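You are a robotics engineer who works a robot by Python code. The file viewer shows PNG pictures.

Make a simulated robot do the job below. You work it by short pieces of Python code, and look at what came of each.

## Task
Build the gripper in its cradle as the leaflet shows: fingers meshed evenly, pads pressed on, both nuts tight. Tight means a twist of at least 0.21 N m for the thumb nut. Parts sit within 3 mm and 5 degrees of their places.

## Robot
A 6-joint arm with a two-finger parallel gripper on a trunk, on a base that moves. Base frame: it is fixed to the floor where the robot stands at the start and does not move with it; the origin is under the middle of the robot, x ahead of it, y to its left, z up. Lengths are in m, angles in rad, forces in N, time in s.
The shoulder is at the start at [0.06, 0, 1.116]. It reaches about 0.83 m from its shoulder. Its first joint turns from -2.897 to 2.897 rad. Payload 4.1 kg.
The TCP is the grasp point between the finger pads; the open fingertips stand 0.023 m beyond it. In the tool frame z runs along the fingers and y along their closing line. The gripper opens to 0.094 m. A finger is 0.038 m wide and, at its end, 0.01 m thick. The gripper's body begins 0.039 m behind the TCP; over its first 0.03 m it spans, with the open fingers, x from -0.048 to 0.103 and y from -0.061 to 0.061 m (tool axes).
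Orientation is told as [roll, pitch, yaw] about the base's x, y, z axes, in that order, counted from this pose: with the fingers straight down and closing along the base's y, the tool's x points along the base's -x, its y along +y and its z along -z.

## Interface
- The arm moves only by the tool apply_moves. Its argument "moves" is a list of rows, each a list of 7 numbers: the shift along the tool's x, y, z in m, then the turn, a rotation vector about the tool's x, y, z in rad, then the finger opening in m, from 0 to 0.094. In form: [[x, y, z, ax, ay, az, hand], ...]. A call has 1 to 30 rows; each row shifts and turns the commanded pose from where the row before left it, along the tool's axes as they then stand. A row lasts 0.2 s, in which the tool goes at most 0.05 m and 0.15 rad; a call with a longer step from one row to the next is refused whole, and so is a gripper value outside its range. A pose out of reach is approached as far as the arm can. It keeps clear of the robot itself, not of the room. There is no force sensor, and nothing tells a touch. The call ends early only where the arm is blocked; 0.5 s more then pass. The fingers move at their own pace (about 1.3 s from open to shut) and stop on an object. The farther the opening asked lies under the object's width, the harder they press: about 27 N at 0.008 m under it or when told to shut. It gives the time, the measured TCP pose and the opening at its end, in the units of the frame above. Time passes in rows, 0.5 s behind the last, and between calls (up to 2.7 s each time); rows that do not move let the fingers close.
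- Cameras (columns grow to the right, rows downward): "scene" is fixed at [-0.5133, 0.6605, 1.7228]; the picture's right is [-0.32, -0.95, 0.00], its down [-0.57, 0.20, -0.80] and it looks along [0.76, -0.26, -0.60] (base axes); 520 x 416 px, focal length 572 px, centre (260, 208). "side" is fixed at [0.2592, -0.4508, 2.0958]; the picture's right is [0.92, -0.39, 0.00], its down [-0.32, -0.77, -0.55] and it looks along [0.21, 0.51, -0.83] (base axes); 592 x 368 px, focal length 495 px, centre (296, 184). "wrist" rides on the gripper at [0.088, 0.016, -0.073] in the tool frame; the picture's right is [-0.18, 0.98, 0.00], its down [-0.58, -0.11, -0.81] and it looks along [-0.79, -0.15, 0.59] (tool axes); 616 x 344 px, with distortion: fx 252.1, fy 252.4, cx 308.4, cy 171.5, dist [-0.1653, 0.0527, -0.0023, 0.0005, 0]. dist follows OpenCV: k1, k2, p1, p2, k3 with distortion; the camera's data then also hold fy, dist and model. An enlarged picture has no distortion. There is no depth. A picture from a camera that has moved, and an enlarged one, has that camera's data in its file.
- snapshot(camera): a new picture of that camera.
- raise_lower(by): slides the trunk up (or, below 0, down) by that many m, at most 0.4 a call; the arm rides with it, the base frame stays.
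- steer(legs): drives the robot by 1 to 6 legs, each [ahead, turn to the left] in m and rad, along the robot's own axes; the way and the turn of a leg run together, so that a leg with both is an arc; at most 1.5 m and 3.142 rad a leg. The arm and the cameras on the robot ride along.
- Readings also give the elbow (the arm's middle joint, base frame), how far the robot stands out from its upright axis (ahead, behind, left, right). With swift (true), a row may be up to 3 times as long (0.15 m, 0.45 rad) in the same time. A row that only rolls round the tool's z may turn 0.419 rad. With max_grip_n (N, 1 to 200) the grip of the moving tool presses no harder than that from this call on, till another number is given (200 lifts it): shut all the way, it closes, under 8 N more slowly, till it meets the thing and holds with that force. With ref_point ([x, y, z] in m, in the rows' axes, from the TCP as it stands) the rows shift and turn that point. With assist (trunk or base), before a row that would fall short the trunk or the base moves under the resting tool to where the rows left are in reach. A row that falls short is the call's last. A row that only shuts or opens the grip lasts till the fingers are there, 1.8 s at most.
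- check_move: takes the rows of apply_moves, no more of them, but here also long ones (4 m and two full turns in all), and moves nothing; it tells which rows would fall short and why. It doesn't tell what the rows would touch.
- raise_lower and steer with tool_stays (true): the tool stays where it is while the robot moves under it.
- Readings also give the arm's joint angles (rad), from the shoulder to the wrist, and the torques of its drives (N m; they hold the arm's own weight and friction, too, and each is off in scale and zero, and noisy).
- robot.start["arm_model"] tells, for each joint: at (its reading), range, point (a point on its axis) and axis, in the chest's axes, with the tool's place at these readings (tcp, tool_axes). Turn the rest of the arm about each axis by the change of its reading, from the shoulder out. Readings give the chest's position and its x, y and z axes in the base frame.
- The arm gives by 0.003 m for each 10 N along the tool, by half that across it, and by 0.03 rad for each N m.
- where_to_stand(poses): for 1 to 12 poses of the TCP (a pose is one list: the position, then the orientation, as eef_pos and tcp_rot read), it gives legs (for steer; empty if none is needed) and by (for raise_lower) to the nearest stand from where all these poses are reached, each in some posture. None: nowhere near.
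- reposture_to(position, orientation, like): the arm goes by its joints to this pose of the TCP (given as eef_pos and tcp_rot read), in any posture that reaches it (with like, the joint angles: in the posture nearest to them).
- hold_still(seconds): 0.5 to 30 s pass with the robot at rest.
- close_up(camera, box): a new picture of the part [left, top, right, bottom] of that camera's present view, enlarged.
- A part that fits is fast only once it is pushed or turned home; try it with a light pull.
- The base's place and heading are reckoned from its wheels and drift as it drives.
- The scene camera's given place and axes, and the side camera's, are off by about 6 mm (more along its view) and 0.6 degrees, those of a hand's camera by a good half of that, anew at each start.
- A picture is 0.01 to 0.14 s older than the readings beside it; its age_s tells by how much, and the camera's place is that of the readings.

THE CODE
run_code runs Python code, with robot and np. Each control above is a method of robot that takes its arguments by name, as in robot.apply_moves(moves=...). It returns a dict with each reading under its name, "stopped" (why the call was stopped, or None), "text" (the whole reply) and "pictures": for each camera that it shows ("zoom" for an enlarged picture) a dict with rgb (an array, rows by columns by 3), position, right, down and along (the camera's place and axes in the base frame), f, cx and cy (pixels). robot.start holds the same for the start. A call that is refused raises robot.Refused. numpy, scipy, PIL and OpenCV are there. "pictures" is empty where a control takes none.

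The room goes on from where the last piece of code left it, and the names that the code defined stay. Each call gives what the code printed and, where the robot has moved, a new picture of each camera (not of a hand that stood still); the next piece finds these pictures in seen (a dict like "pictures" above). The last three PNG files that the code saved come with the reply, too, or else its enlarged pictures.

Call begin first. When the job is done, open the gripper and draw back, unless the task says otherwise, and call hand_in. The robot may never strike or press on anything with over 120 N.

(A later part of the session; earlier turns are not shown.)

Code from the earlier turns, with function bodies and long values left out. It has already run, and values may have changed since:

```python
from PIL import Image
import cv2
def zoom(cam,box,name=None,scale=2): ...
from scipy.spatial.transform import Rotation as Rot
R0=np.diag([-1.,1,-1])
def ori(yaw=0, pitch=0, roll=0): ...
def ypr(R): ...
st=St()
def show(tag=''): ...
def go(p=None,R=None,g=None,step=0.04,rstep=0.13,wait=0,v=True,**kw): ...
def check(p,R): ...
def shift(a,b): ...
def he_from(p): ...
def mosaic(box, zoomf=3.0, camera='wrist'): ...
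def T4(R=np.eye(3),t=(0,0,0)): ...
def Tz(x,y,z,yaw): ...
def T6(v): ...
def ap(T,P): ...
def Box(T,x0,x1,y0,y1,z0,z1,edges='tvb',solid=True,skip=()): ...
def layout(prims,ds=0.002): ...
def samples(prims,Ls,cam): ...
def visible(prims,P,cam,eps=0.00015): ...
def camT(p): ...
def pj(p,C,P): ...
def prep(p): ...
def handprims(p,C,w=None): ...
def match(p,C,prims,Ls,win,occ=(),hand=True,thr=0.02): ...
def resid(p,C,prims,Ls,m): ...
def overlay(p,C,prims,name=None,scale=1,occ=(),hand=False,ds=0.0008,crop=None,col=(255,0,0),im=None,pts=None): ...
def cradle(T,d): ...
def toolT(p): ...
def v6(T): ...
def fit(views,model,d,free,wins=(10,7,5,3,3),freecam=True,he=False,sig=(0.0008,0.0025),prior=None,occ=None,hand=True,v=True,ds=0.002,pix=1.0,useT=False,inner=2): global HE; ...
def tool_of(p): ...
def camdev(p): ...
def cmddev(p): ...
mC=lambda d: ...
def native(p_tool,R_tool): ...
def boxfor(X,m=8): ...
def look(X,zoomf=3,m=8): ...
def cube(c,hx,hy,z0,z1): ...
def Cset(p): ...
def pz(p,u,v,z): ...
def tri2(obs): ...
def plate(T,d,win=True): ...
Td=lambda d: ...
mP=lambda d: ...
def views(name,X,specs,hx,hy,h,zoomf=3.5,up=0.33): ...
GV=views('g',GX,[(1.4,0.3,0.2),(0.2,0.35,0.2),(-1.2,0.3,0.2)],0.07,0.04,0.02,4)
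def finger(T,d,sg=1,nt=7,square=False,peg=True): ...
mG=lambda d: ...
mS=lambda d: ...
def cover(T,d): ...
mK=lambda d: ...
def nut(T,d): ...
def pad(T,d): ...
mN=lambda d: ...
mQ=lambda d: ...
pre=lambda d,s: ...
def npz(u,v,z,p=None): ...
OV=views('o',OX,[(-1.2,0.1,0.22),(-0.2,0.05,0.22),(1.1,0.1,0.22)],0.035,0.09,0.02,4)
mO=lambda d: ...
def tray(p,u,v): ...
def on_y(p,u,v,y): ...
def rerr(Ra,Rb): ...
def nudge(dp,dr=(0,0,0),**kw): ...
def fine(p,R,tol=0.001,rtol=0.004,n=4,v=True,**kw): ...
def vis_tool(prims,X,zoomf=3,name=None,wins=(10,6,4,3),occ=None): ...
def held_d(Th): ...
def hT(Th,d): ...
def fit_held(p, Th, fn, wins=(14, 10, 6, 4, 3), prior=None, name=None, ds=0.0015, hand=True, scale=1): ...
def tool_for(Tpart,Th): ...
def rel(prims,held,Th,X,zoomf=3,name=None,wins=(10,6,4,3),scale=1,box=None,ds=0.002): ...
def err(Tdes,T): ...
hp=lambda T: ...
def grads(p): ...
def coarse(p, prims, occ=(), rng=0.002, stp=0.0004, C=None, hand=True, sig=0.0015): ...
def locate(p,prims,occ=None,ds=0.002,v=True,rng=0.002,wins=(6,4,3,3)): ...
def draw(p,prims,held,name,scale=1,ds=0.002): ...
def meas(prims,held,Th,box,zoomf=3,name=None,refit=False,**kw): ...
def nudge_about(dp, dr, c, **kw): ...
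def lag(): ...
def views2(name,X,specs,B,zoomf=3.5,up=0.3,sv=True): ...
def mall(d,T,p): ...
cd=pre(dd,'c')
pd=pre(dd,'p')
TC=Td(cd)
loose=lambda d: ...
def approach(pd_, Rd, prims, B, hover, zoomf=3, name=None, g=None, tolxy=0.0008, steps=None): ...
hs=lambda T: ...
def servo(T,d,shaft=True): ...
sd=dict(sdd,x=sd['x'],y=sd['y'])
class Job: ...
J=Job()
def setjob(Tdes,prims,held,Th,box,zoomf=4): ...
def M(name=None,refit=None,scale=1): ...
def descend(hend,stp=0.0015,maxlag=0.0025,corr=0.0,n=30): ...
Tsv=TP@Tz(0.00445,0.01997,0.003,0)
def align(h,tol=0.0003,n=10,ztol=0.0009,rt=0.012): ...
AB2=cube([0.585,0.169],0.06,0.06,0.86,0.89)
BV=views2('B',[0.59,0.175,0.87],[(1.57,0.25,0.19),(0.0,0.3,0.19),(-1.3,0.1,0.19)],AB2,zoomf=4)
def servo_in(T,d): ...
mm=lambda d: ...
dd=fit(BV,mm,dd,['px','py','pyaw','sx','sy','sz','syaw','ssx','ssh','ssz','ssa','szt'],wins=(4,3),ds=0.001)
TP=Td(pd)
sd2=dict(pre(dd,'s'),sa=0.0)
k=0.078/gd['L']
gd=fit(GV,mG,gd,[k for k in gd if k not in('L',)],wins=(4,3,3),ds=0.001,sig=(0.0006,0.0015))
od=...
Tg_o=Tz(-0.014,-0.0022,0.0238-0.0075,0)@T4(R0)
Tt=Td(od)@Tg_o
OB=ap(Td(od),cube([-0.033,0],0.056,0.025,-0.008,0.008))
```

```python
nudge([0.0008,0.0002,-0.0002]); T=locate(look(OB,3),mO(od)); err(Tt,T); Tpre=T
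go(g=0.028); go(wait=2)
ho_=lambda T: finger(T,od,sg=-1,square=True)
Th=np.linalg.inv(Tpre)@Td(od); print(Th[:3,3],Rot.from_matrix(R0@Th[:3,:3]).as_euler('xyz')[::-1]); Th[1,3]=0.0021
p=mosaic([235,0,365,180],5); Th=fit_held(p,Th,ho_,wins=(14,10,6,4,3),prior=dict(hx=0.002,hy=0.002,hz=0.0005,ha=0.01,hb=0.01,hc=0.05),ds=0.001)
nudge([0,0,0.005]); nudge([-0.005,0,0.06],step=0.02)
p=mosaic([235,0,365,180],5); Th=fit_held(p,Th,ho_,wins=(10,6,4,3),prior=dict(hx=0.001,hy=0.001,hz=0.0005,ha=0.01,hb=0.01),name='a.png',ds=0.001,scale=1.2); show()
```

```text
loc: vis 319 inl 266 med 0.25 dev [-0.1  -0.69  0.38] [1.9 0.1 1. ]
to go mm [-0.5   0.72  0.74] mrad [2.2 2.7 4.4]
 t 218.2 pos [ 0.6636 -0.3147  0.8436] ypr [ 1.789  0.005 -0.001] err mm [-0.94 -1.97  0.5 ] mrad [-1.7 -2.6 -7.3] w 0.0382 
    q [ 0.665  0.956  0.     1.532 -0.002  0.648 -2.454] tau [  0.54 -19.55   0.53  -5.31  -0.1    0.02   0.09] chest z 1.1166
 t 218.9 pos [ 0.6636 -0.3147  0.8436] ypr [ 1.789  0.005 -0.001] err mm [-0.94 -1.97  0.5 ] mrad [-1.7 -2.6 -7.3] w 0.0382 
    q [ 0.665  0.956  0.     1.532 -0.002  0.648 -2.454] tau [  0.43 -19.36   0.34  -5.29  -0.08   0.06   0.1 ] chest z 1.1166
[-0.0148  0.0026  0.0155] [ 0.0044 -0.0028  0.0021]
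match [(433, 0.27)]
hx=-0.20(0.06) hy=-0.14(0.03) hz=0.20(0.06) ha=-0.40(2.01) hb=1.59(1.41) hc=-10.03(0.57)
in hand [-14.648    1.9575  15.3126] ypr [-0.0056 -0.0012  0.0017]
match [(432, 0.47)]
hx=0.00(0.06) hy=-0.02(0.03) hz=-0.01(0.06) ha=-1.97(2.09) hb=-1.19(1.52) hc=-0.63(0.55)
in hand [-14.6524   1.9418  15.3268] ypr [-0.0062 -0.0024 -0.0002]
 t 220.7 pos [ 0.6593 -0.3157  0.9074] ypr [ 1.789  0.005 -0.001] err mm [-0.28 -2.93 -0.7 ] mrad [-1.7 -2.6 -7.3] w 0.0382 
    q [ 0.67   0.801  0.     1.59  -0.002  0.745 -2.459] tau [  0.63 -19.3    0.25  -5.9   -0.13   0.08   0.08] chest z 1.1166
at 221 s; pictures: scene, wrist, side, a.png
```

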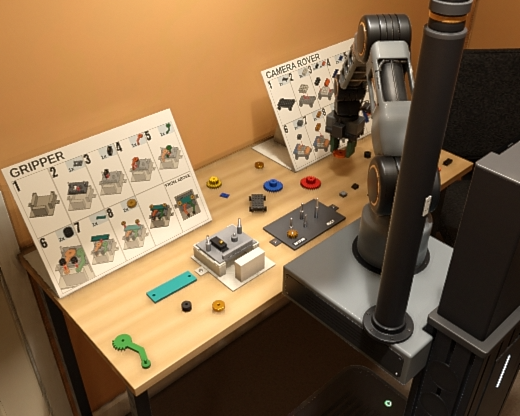

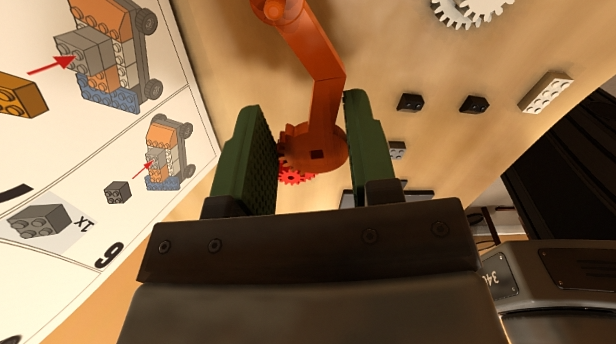

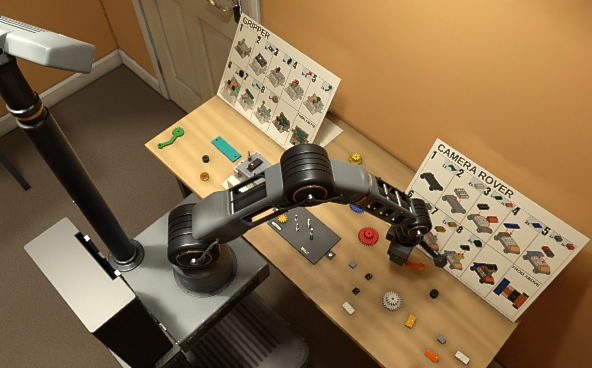

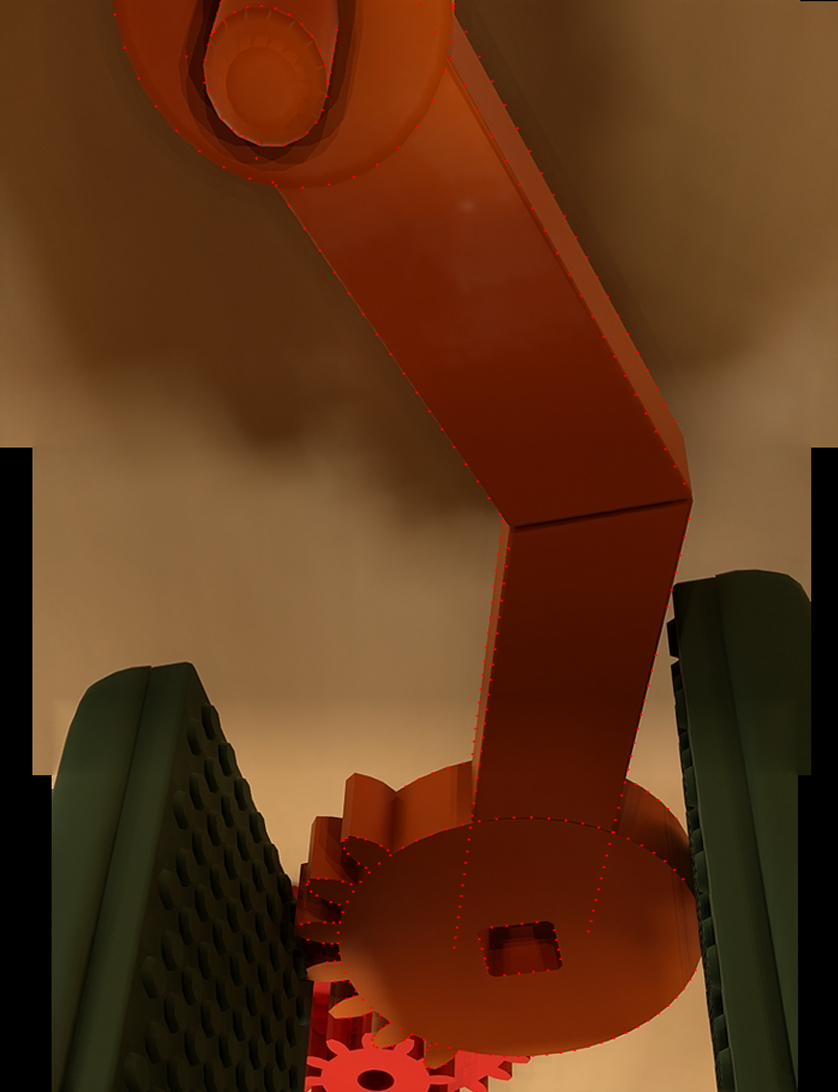

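```python
TS=Td(sd2)
base=lambda: mC(cd)+plate(Td(pd),pd,win=False)+servo_in(Td(sd2),sd2)
Tor=TS@Tz(sd2['sx'],0,sd2['zt']+0.0079,0)
setjob(Tor,base(),ho_,Th,[130,0,490,200],3)
J.pt=np.array([0,0,-0.008])
p_,R_=tool_for(Tz(0,0,0.02,0)@Tor,Th); print(p_)
go([0.64,-0.30,0.97],step=0.025,v=False); go([0.60,0.0,0.98],ori(0.3),step=0.03,rstep=0.1,v=False); go([p_[0],p_[1],0.97],R_,step=0.025,v=False)
fine(p_+[0,0,0.015],R_,step=0.015,n=2)
M('a.png',refit=dict(hx=0.001,hy=0.001,hz=0.0005,ha=0.01,hb=0.01))
```

```text
[0.573  0.1864 0.9189]
fine 1 left [ 0.13 -0.2  -1.39] [-5.8  1.3  2.3] cmd-off [-1.6  3.3  0.5]
match [(459, 0.25)]
hx=0.12(0.09) hy=-0.02(0.05) hz=-0.14(0.10) ha=-2.98(3.28) hb=-0.94(2.26) hc=0.66(0.87)
in hand [-14.7679   1.9244  15.4689] ypr [-0.0056 -0.0033 -0.0032]
togo [  0.2   -1.3  -35.19] mrad [-4.  1.  2.] lag [ 1.3 -2.1 -0.2] inl 486/573 dev [ 0.14  0.39 -0.25] tau -13.48 -4.21 w 0.0382
at 229 s; pictures: scene, wrist, side, a.png
```

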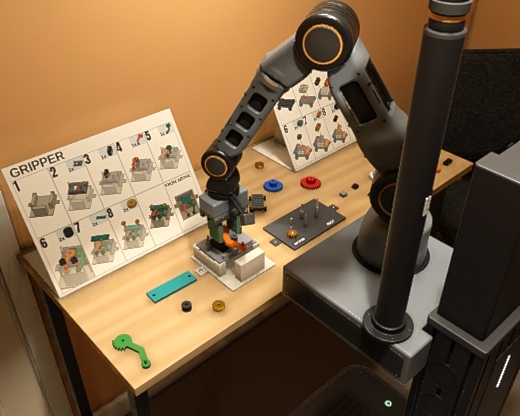

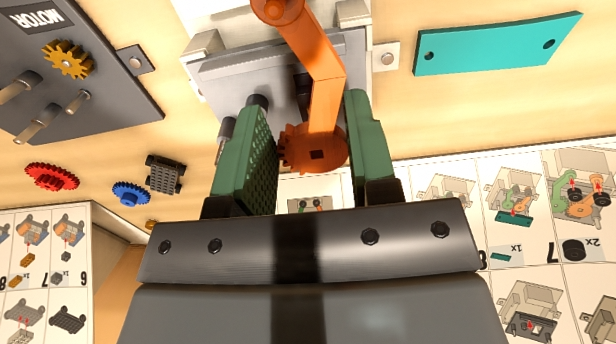

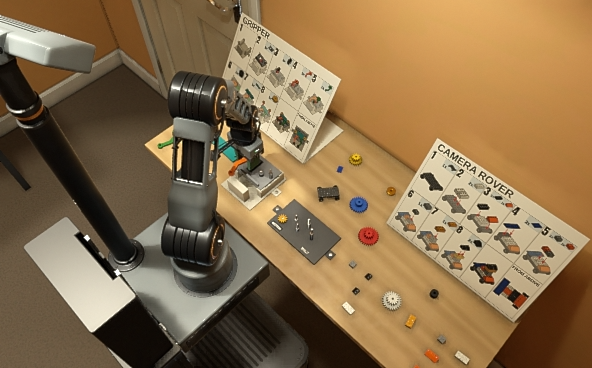

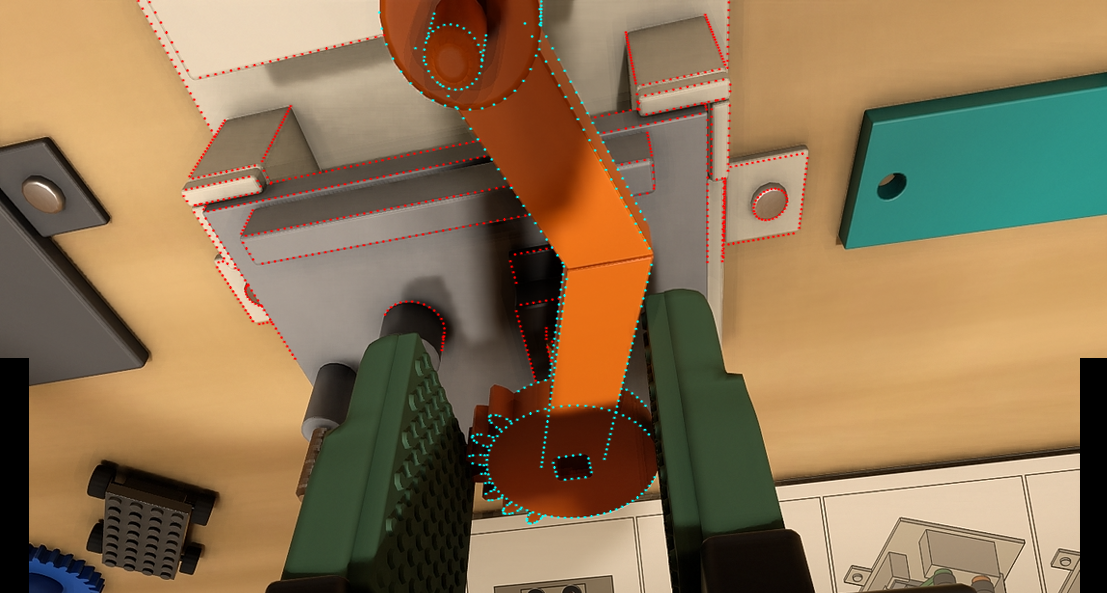

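```python
J.box=[150,0,440,170]
ok=align(0.0097,tol=0.0003); print(ok); M('a.png',scale=1.3)
zoom('scene',[200,215,270,271],'b.png')
```

```text
togo [-0.2  -1.45 -8.32] mrad [-4.  0.  2.] lag [ 1.5 -0.7 -1.6] inl 404/487 dev [ 0.05  0.41 -0.7 ] tau -14.43 -4.11 w 0.0382
togo [-0.23 -0.19 -9.89] mrad [-4.  2.  2.] lag [ 1.7 -0.5 -1.4] inl 406/485 dev [ 0.46 -0.13 -0.22] tau -13.74 -3.93 w 0.0382
True
togo [-0.23 -0.19 -9.89] mrad [-4.  2.  2.] lag [ 1.7 -0.4 -1.4] inl 403/485 dev [ 0.46 -0.12 -0.22] tau -13.74 -3.93 w 0.0382
at 231 s; pictures: scene, wrist, side, a.png, b.png
```

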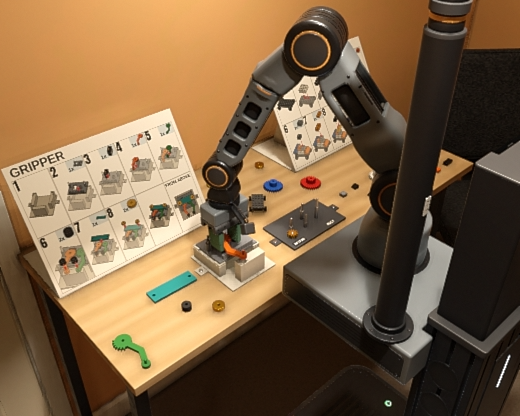

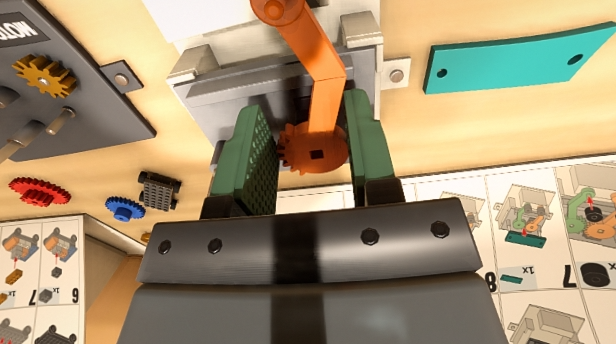

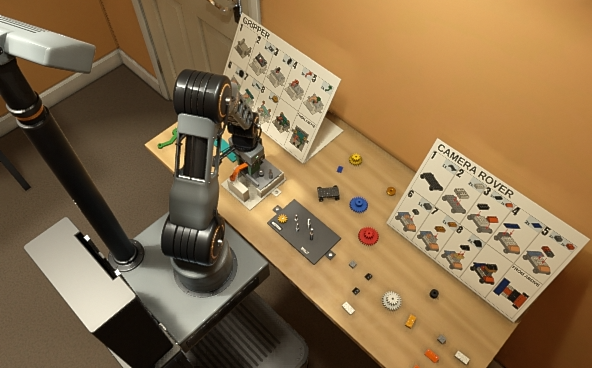

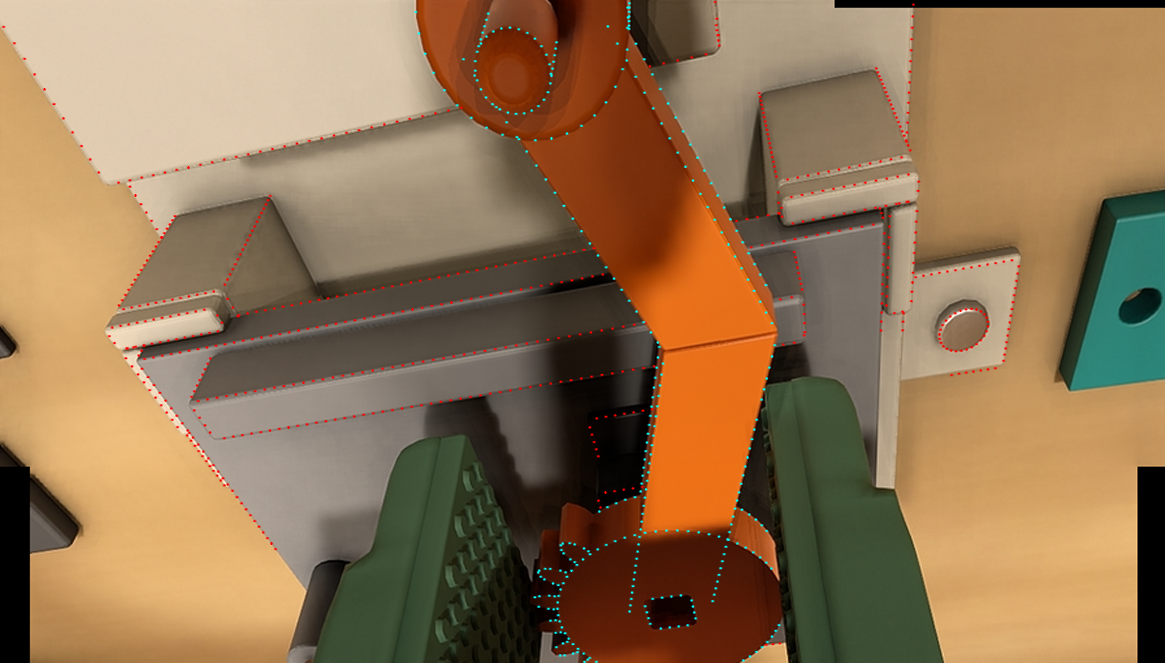

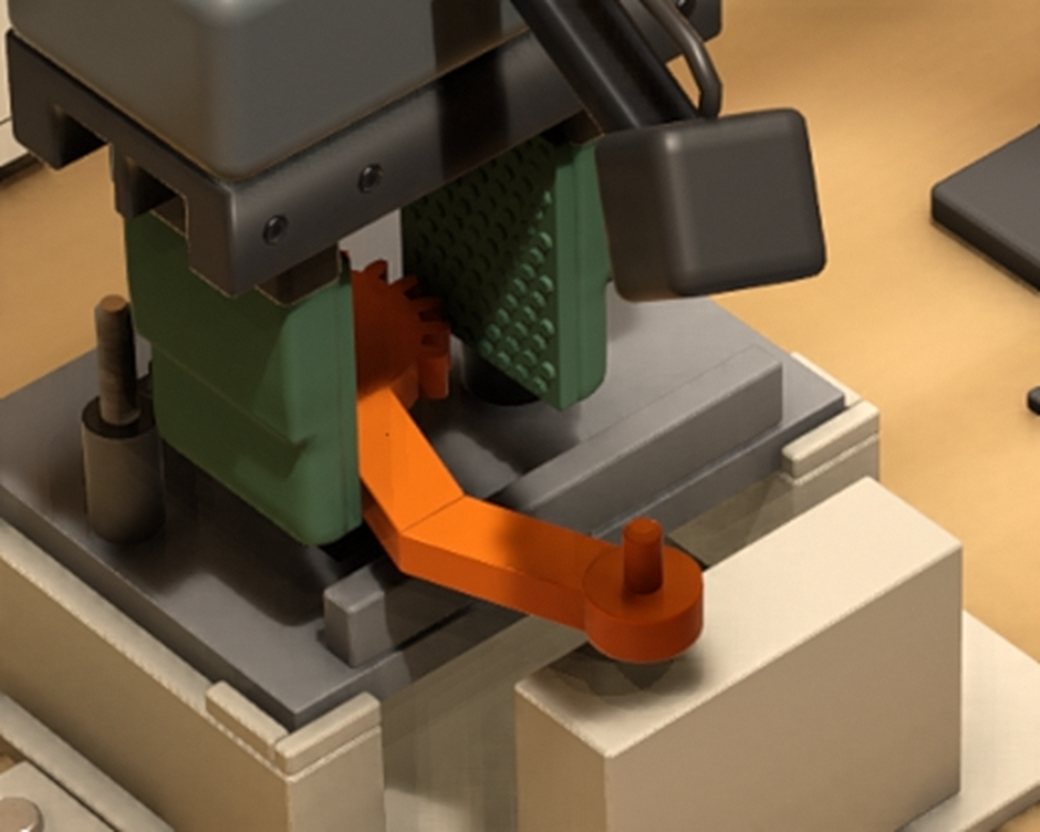

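```python
ok=descend(0.0,stp=0.0015,maxlag=0.0022,corr=0.3); print(ok)
M('a.png',refit=dict(hx=0.001,hy=0.001,hz=0.001,ha=0.02,hb=0.02),scale=1.3)
```

```text
togo [-0.09 -0.18 -7.95] mrad [-3.  1.  2.] lag [ 1.7 -0.4 -1.8] inl 399/489 dev [-0.43 -0.2  -0.57] tau -13.68 -4.37 w 0.0382
togo [-0.04 -0.2  -7.  ] mrad [-3.  2.  3.] lag [ 1.6 -0.3 -1.3] inl 373/468 dev [ 0.08 -0.16  0.08] tau -13.31 -4.2 w 0.0382
togo [ 0.43  0.24 -4.75] mrad [-5.  1.  2.] lag [ 1.2 -0.7 -2. ] inl 376/459 dev [-0.42 -0.04  0.11] tau -13.68 -3.81 w 0.0382
togo [ 0.47  0.18 -3.65] mrad [-4.  1.  2.] lag [ 1.  -0.7 -1.6] inl 350/448 dev [ 0.12  0.35 -0.73] tau -13.68 -4.13 w 0.0382
togo [-0.18  0.61 -2.5 ] mrad [-4.  1.  2.] lag [ 1.5 -1.2 -1.3] inl 366/447 dev [0.2  0.67 0.51] tau -13.36 -4.04 w 0.0382
togo [ 0.18 -0.06 -0.63] mrad [-4.  1.  2.] lag [ 1.2 -0.7 -1.7] inl 363/448 dev [ 0.16  0.12 -0.73] tau -13.87 -3.43 w 0.0382
togo [-0.02  0.29 -0.6 ] mrad [-4.  1.  2.] lag [ 1.4 -1.1 -0.8] inl 354/447 dev [ 0.11  0.19 -0.7 ] tau -12.97 -3.42 w 0.0382
togo [-0.04  0.24 -0.58] mrad [-3.  2.  2.] lag [ 1.4 -1.1  0.1] inl 354/447 dev [ 0.09  0.18 -0.68] tau -10.67 -3.31 w 0.0382
togo [-0.05  0.25 -0.55] mrad [-3.  3.  2.] lag [ 1.4 -1.2  0.9] inl 355/447 dev [ 0.07  0.13 -0.67] tau -10.08 -3.4 w 0.0382
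resisted
False
match [(402, 0.25)]
hx=-0.03(0.10) hy=0.01(0.05) hz=0.02(0.10) ha=1.09(3.55) hb=5.00(2.58) hc=-0.25(0.94)
in hand [-14.7424   1.9346  15.4454] ypr [-0.0058  0.0017 -0.0021]
togo [ 0.01  0.22 -0.58] mrad [-4. -2.  2.] lag [ 1.4 -1.1  0.9] inl 353/447 dev [ 0.07  0.14 -0.67] tau -10.08 -3.4 w 0.0382
at 235 s; pictures: scene, wrist, side, a.png
```

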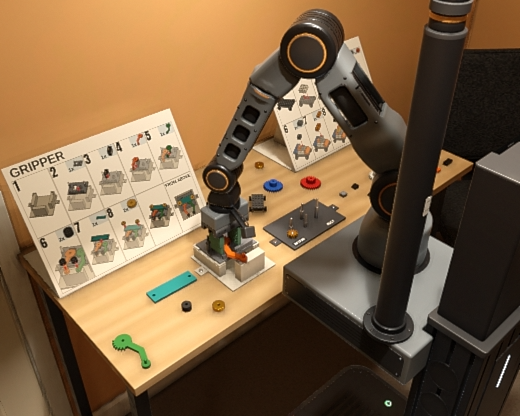

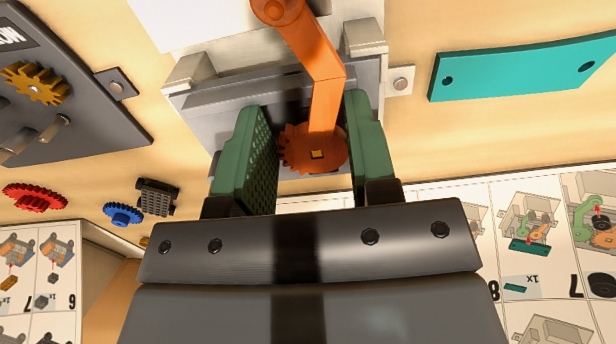

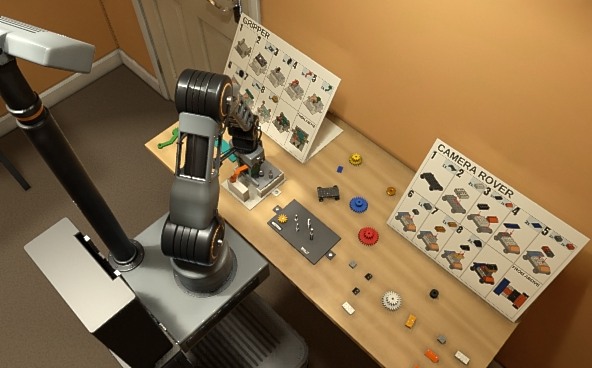

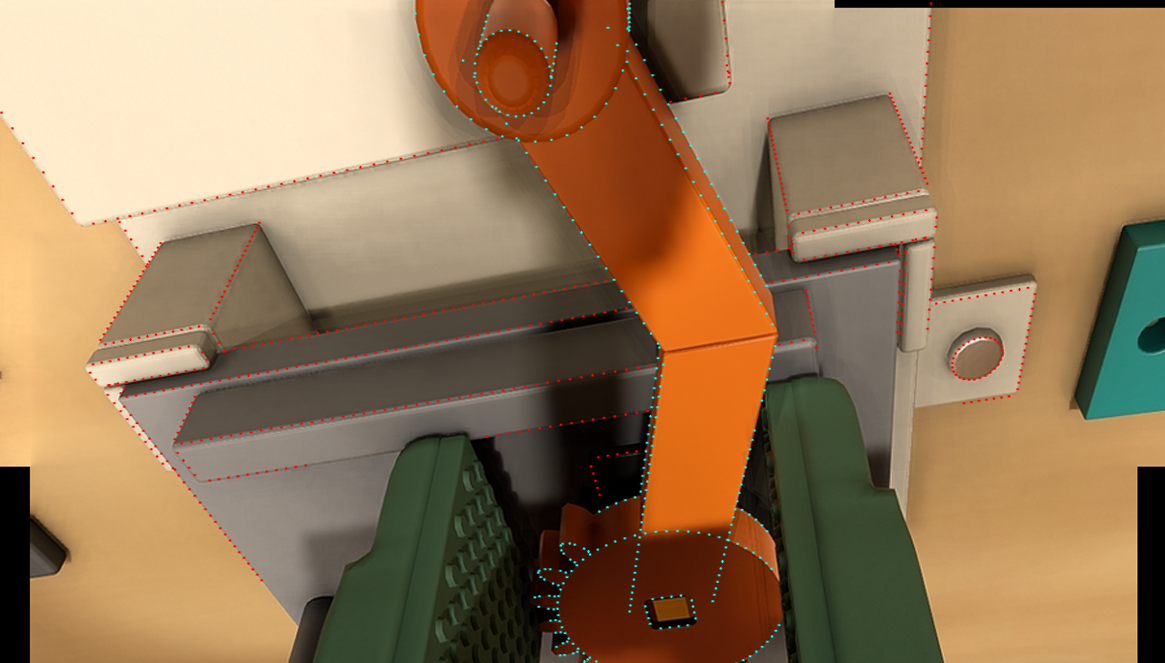

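```python
nudge([0,0,0.002]); go(g=0.0435,wait=2); nudge([0,0,0.06],step=0.012); go(g=0.094,v=False)
AB3=cube([0.57,0.169],0.075,0.06,0.86,0.895)
CV2=views2('C',[0.57,0.175,0.875],[(0.0,0.3,0.19),(-1.4,0.2,0.19)],AB3,zoomf=4)
od2=dict(od,x=Tor[0,3],y=Tor[1,3],z=Tor[2,3]+0.0005,yaw=0.0)
for p in CV2: locate(p,base(),occ=lambda p: mO(od2))
def pack(**kw):
    dd={}
    for s,d in kw.items(): dd.update({s+k:v for k,v in d.items()})
    return dd
dd=pack(c=cd,p=pd,s=sd2,o=od2)
mm=lambda d: mC(pre(d,'c'))+plate(Td(pre(d,'p')),pre(d,'p'),win=False)+servo_in(Td(pre(d,'s')),pre(d,'s'))[:2]+mO(pre(d,'o'))
dd=fit(CV2,mm,dd,['px','py','pyaw','ox','oy','oz','oyaw'],wins=(6,4,3),ds=0.001)
for i in range(2): overlay(CV2[i],CV2[i]['C'],mm(dd),'abc'[i]+'.png',hand=True,ds=0.002,scale=1.2)
print(v6(np.linalg.inv(Td(pre(dd,'p')))@Td(pre(dd,'o')))*1e3)
```

```text
t 236.8 pos [0.5739 0.186  0.8999] ypr [ 0.007 -0.001  0.002] err mm [ 2.38 -1.3  -0.71] mrad [-6.9 -3.4 -1.3] w 0.0431 
    q [-0.539  0.529  0.     2.183  0.005  0.429  0.527] tau [  1.19 -12.23   0.54  -3.22  -0.19   0.01   0.08] chest z 1.1164
C 0 [0.5705 0.1799 0.9592] (840, 995, 3)
C 1 [0.5735 0.1836 0.9588] (726, 1165, 3)
loc: vis 1152 inl 798 med 0.75 dev [-0.1  -0.88 -0.11] [ 5.6 -0.4  0. ]
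loc: vis 1032 inl 736 med 0.75 dev [ 0.22 -1.45 -0.13] [ 1.7 -1.   0.4]
match [(2620, 0.39), (2467, 0.44)]
px=593.06(0.03) py=169.51(0.02) pyaw=-1.53(0.47) ox=587.68(0.03) oy=189.02(0.04) oz=883.94(0.08) oyaw=6.51(0.62)
[-5.4144 19.503  20.4697  0.      0.      8.0437]
at 243 s; pictures: scene, wrist, side, a.png, b.png
```

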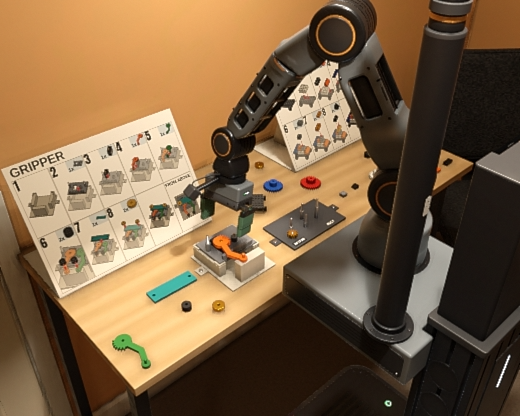

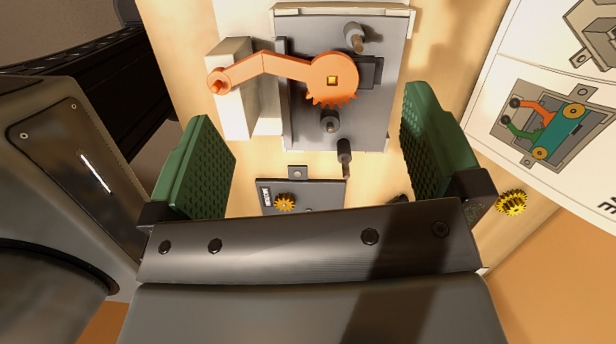

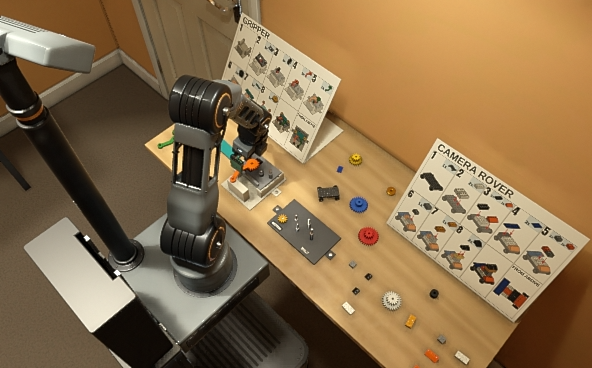

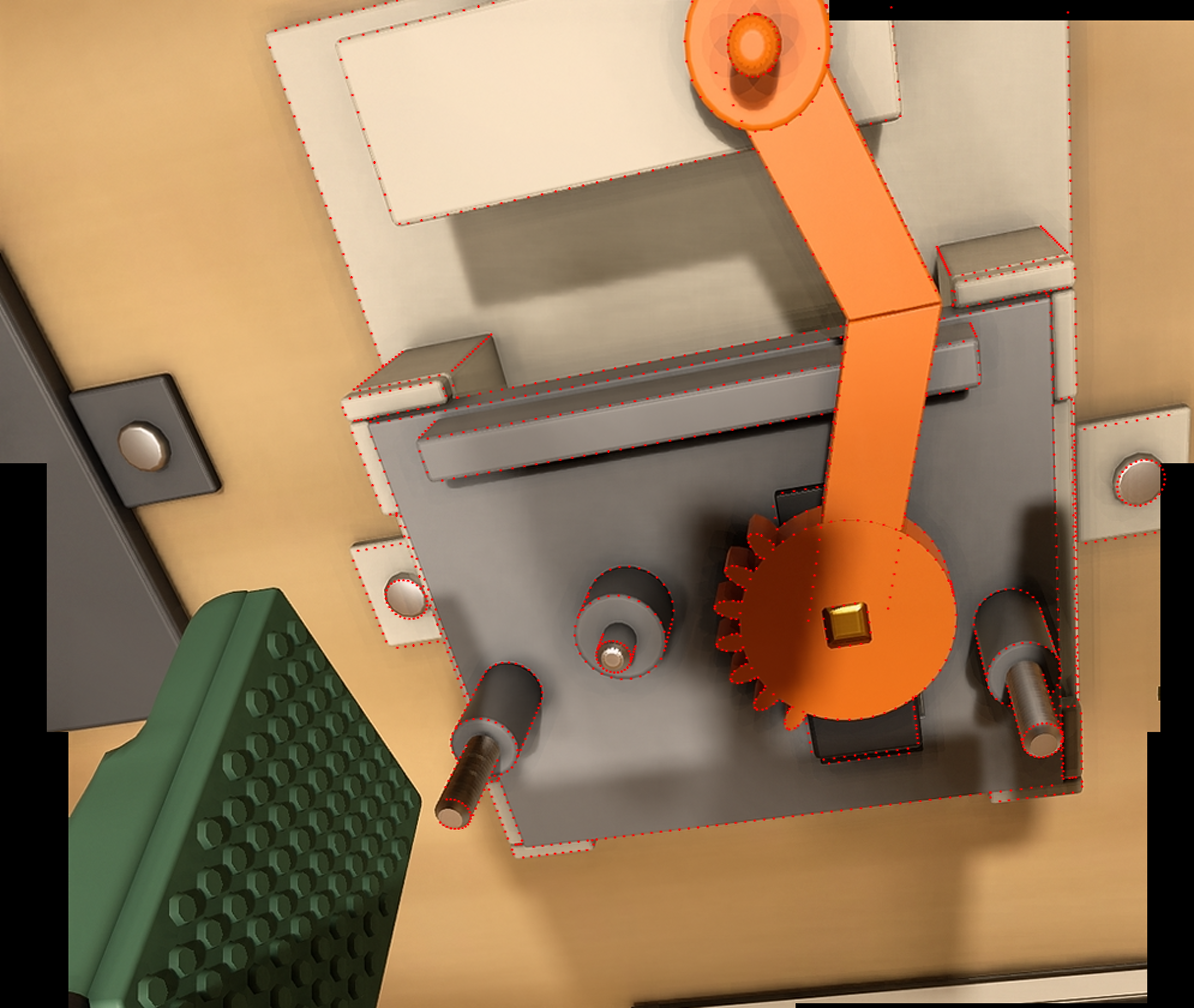

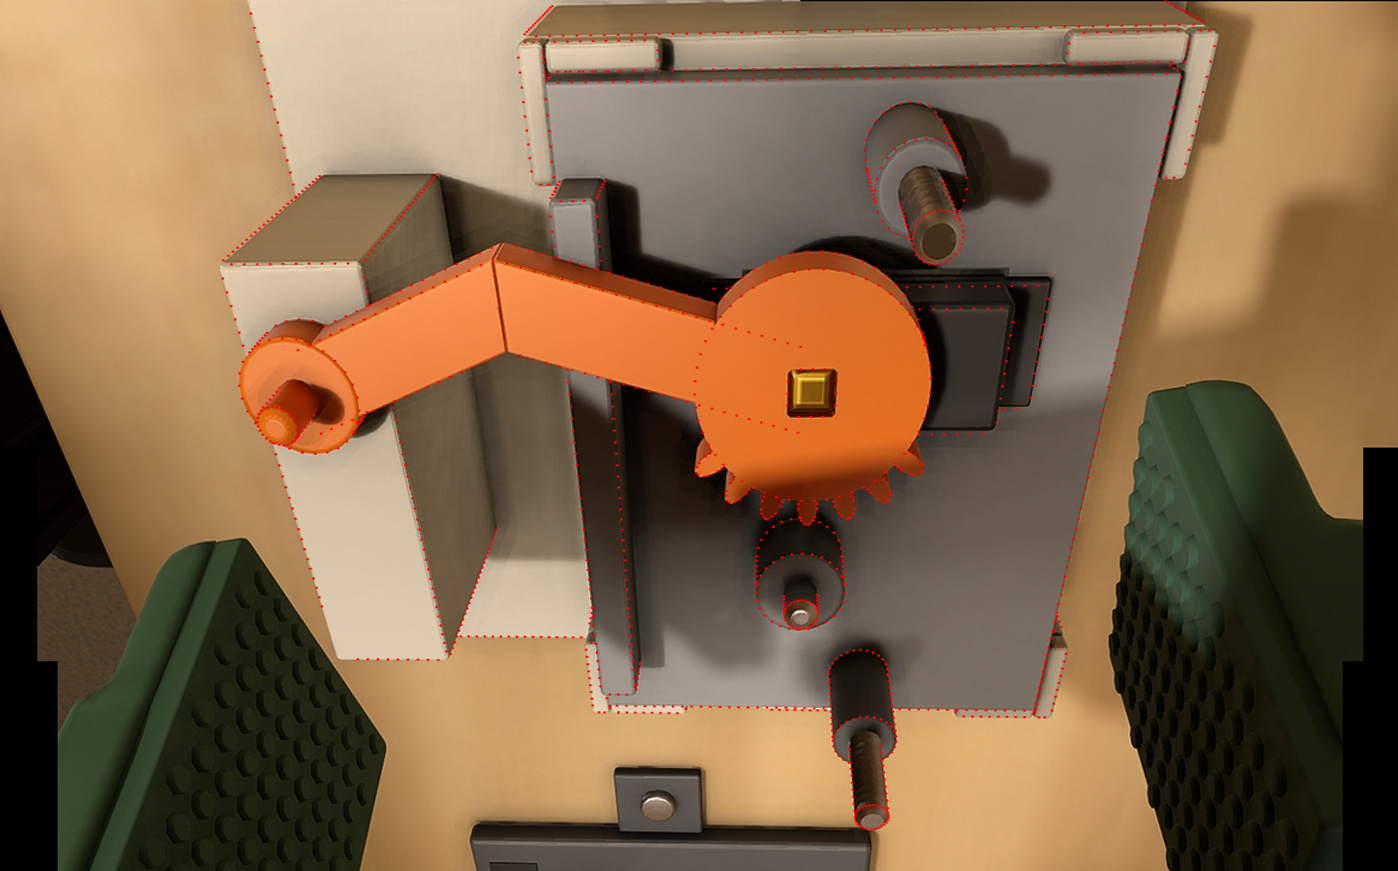

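```python
Trel_s=np.linalg.inv(TP)@Td(sd2)
pd.update(x=dd['px'],y=dd['py'],yaw=dd['pyaw']); TP=Td(pd); od2=pre(dd,'o')
v=v6(TP@Trel_s); sd2.update(x=v[0],y=v[1],yaw=v[5])
def rect(p,T,x0,x1,y0,y1,res=0.00005):
    xs=np.arange(x0,x1,res); ys=np.arange(y1,y0,-res); X,Y=np.meshgrid(xs,ys)
    U=pj(p,p['C'],ap(T,np.stack([X,Y,0*X],-1).reshape(-1,3))).reshape(X.shape+(2,)).astype(np.float32)
    return cv2.remap(p['rgb'],U[...,0],U[...,1],cv2.INTER_CUBIC)
q=look(ap(Td(od2),cube([0,-0.018],0.02,0.007,-0.008,0)),6); q['C']=CV2[1]['C']
a=rect(q,Td(od2),-0.012,0.012,-0.0255,-0.0135,0.000025)
b=rect(GV[0],Td(gd),-0.012,0.012,0.014,0.026,0.000025)
Image.fromarray(np.vstack([a,b,(a*0.5+b*0.7).clip(0,255).astype(np.uint8)])).save('a.png')
```

```text
at 243 s; pictures: a.png
```

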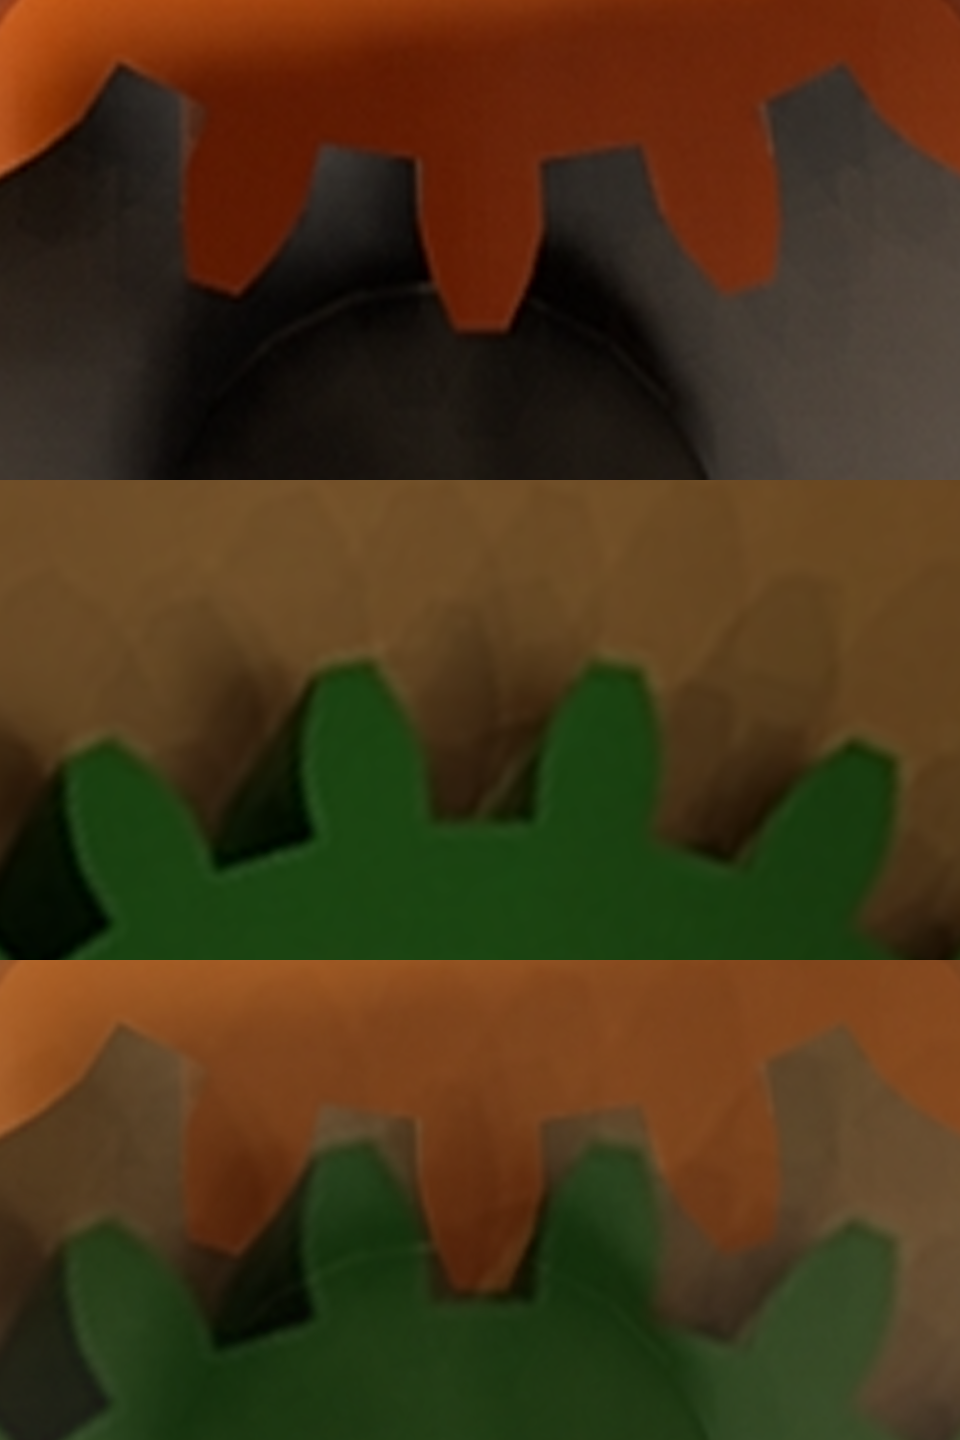

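```python
def refit_asm(p,free,extra=lambda d:[],wins=(6,4,3),v=False,occ=None,ds=0.0015,**more):
    # servo rides with the orange finger
    dd=pack(c=cd,p=pd,o=od2,**more)
    mm=lambda d: mC(pre(d,'c'))+plate(Td(pre(d,'p')),pre(d,'p'),win=False)+mO(pre(d,'o'))+extra(d)
    pl=p if isinstance(p,list) else [p]
    so=servo_in(Td(sd2),sd2)[:2]
    oc=lambda q: so+(occ(q) if occ else [])
    for q in pl: locate(q,mm(dd),occ=oc,v=v)
    dd=fit(pl,mm,dd,free,wins=wins,ds=ds,occ=oc,v=v,prior={k:(0.001 if 'yaw' not in k else 0.02) for k in free})
    pd.update(pre(dd,'p')); od2.update(pre(dd,'o'))
    vv=v6(Td(od2)@Tz(0.01,0,0,0)); sd2.update(x=vv[0],y=vv[1])
    print('plate in cradle',np.round(v6(np.linalg.inv(TC)@Td(pd))*1e3,2)[[0,1,5]],'orange on plate',np.round(v6(np.linalg.inv(Td(pd))@Td(od2))*1e3,2)[[0,1,2,5]])
    return dd,mm
Tt=Td(od2)@Tz(-0.015,-0.0025,0.0175,0)@T4(R0)
go(Tt[:3,3]+[0,0,0.06],Tt[:3,:3],g=0.05,v=False)
T=approach(Tt[:3,3],Tt[:3,:3],base()[:-1]+mO(od2),cube([0.565,0.175],0.05,0.055,0.865,0.885),0.014,tolxy=0.001)
FR=['px','py','pyaw','ox','oy','oyaw']
dd,mm=refit_asm(st.pic,FR); overlay(st.pic,st.pic['C'],mm(dd),'a.png',hand=True,ds=0.002)
print(ap(np.linalg.inv(Td(od2)),tool_of(st.pic)[:3,3]),st.pic['w'])
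```

```text
loc: vis 844 inl 703 med 0.5 dev [-0.88 -0.09 -0.52] [ 0.3 -1.5 -0.9]
to go mm [-0.26 -1.04 -1.09] mrad [-0.8 -0.7 -4.4]
loc: vis 847 inl 712 med 0.5 dev [ 0.13 -0.2  -0.19] [-0.5 -1.5 -0.5]
to go mm [  0.98   0.3  -13.91] mrad [-1.3 -0.  -3.7]
loc: vis 844 inl 673 med 0.5 dev [ 0.09  0.48 -0.43] [-1.3 -1.5 -0.5]
to go mm [-0.24 -0.26 -5.18] mrad [12.2  8.   0.9]
loc: vis 849 inl 700 med 0.5 dev [ 0.35 -0.29 -0.68] [1.7 0.4 0.4]
to go mm [-0.16 -0.42 -4.91] mrad [14.7 15.6  2.2]
plate in cradle [-0.65  0.2  -3.77] orange on plate [-5.32 19.5  20.47  9.42]
[-0.0148 -0.0021  0.0223] 0.0506
at 249 s; pictures: scene, wrist, side, a.png
```

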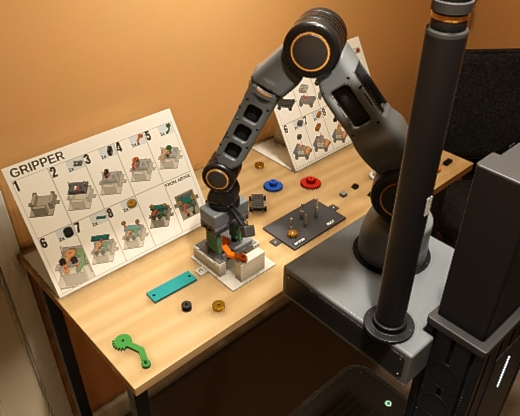

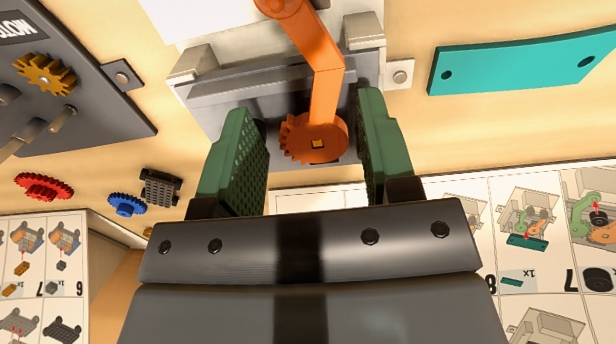

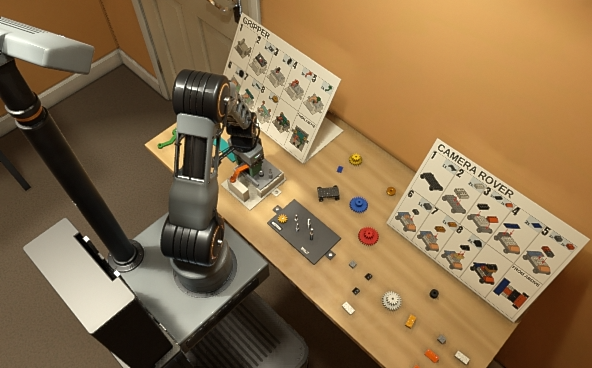

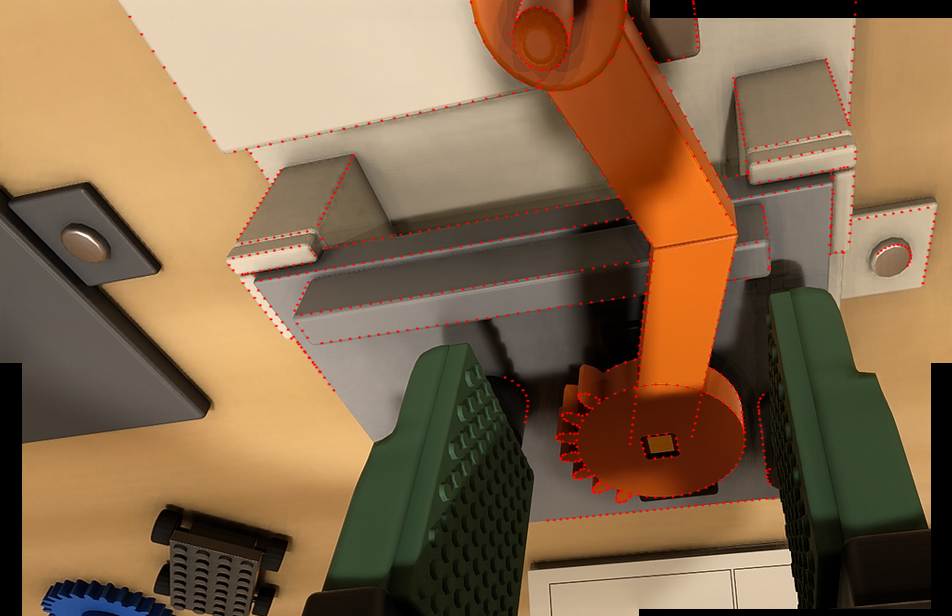

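```python
show(); go(st.p+[0,0,0.016],Tt[:3,:3],step=0.008); go(g=0.044,v=False)
setjob(Td(od2)@Tz(-0.015,-0.0017,0.0175,0)@T4(R0),base()[:-1]+mO(od2),lambda T:[],np.eye(4),[160,0,440,180],3)
J.prims=mC(cd)+plate(Td(pd),pd,win=False)+mO(od2)
M(); align(0.008,tol=0.0006,ztol=0.0015); print(descend(0.0,stp=0.003,maxlag=0.002,corr=0.3)); M('a.png')
```

```text
t 249.4 pos [0.5727 0.186  0.9077] ypr [ 0.004 -0.015 -0.016] err mm [ 1.02 -1.71  9.23] mrad [-26.2 -13.5  -8.2] w 0.0506 
    q [-0.55   0.511  0.     2.182 -0.047  0.445  0.588] tau [ 0.65 -4.86  0.23 -0.81  0.48 -0.39  0.07] chest z 1.1168
 t 250.1 pos [0.5731 0.1865 0.9134] ypr [ 0.003  0.003 -0.003] err mm [ 1.44 -1.24 -1.07] mrad [-3.   3.  -3.5] w 0.0504 
    q [-0.539  0.492  0.     2.183  0.     0.471  0.536] tau [  1.3  -13.6    0.56  -4.14  -0.02   0.02   0.05] chest z 1.1158
togo [ -0.78   0.7  -10.68] mrad [ 3. -4.  3.] lag [ 1.7 -1.1 -2.3] inl 654/784 dev [ 0.18 -0.23 -0.96] tau -13.41 -4.16 w 0.0447
togo [ 0.96  0.38 -8.15] mrad [ 3. -4.  3.] lag [ 0.7 -1.5 -2.2] inl 657/803 dev [-0.61  0.18 -0.03] tau -13.1 -3.87 w 0.0447
togo [ 1.06  0.23 -8.08] mrad [ 3. -4.  3.] lag [ 0.2 -1.5 -2.2] inl 667/801 dev [-0.7   0.22 -0.1 ] tau -13.66 -4.0 w 0.0447
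togo [-0.54  0.03 -8.07] mrad [ 3. -3.  3.] lag [ 1.4 -1.4 -2.2] inl 649/786 dev [-0.18  0.26 -0.19] tau -13.28 -4.51 w 0.0447
togo [-0.52 -0.04 -5.95] mrad [ 3. -4.  3.] lag [ 1.6 -1.3 -1.3] inl 655/789 dev [0.21 0.14 0.19] tau -13.54 -4.2 w 0.0447
togo [-0.19  1.15 -2.45] mrad [ 3. -3.  3.] lag [ 1.4 -2.5 -1.8] inl 627/771 dev [-0.25 -0.48 -0.07] tau -13.42 -4.0 w 0.0447
togo [0.1  0.83 0.47] mrad [ 3. -4.  3.] lag [ 1.2 -2.5 -2. ] inl 620/758 dev [-0.41  0.33 -0.12] tau -13.6 -4.05 w 0.0447
True
togo [0.1  0.83 0.47] mrad [ 3. -4.  3.] lag [ 1.2 -2.5 -2. ] inl 622/758 dev [-0.41  0.33 -0.12] tau -13.6 -4.05 w 0.0447
at 254 s; pictures: scene, wrist, side, a.png
```

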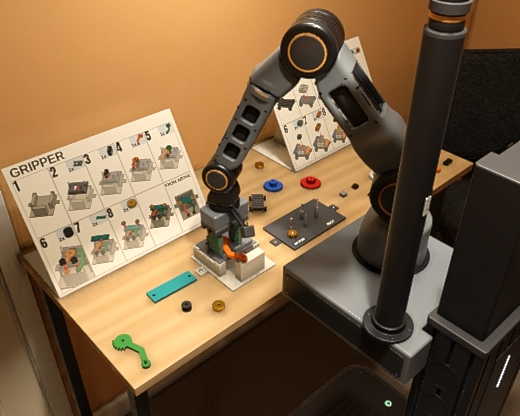

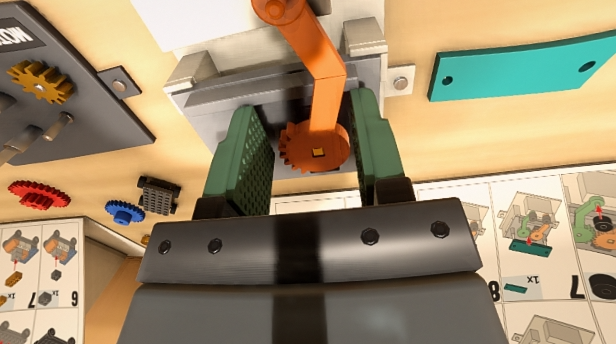

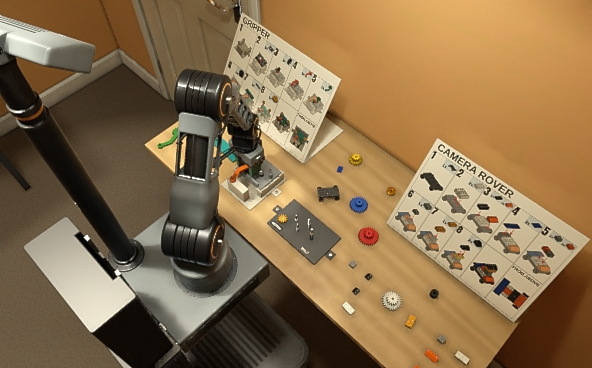

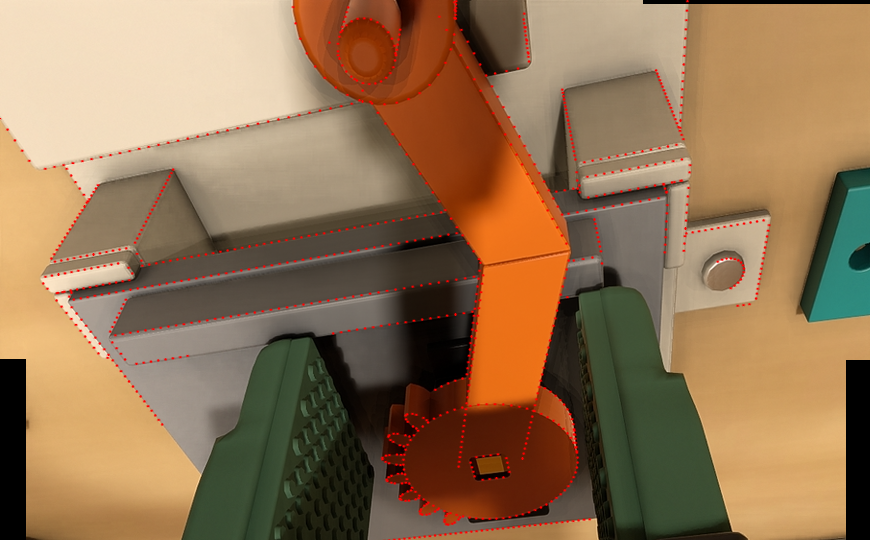

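```python
for k,dy in enumerate([0.003,0.0007,0.0007,0.0007,0.0007]):
    nudge([0,dy,0]); p=mosaic(J.box,3); dd,mm=refit_asm(p,FR,wins=(8,6,4,3))
    l=ap(np.linalg.inv(Td(od2)),tool_of(p)[:3,3]); print('tcp in finger',l*1e3,'lag',(tool_of(p)[:3,3]-st.p)*1e3)
    if v6(np.linalg.inv(Td(pd))@Td(od2))[1]>0.0203: break
overlay(p,p['C'],mm(dd),'a.png',hand=True,ds=0.002,scale=1.3)
```

```text
plate in cradle [-0.64  0.11 -1.35] orange on plate [-5.31 19.4  20.47  8.77]
tcp in finger [-15.1223   0.7364  16.8211] lag [ 1.0892 -2.4818 -2.1722]
plate in cradle [-0.67  0.6  -1.94] orange on plate [-5.31 20.31 20.47 14.35]
tcp in finger [-14.8744   0.8899  16.7219] lag [ 1.3161 -1.6833 -2.2714]
at 255 s; pictures: scene, wrist, side, a.png
```

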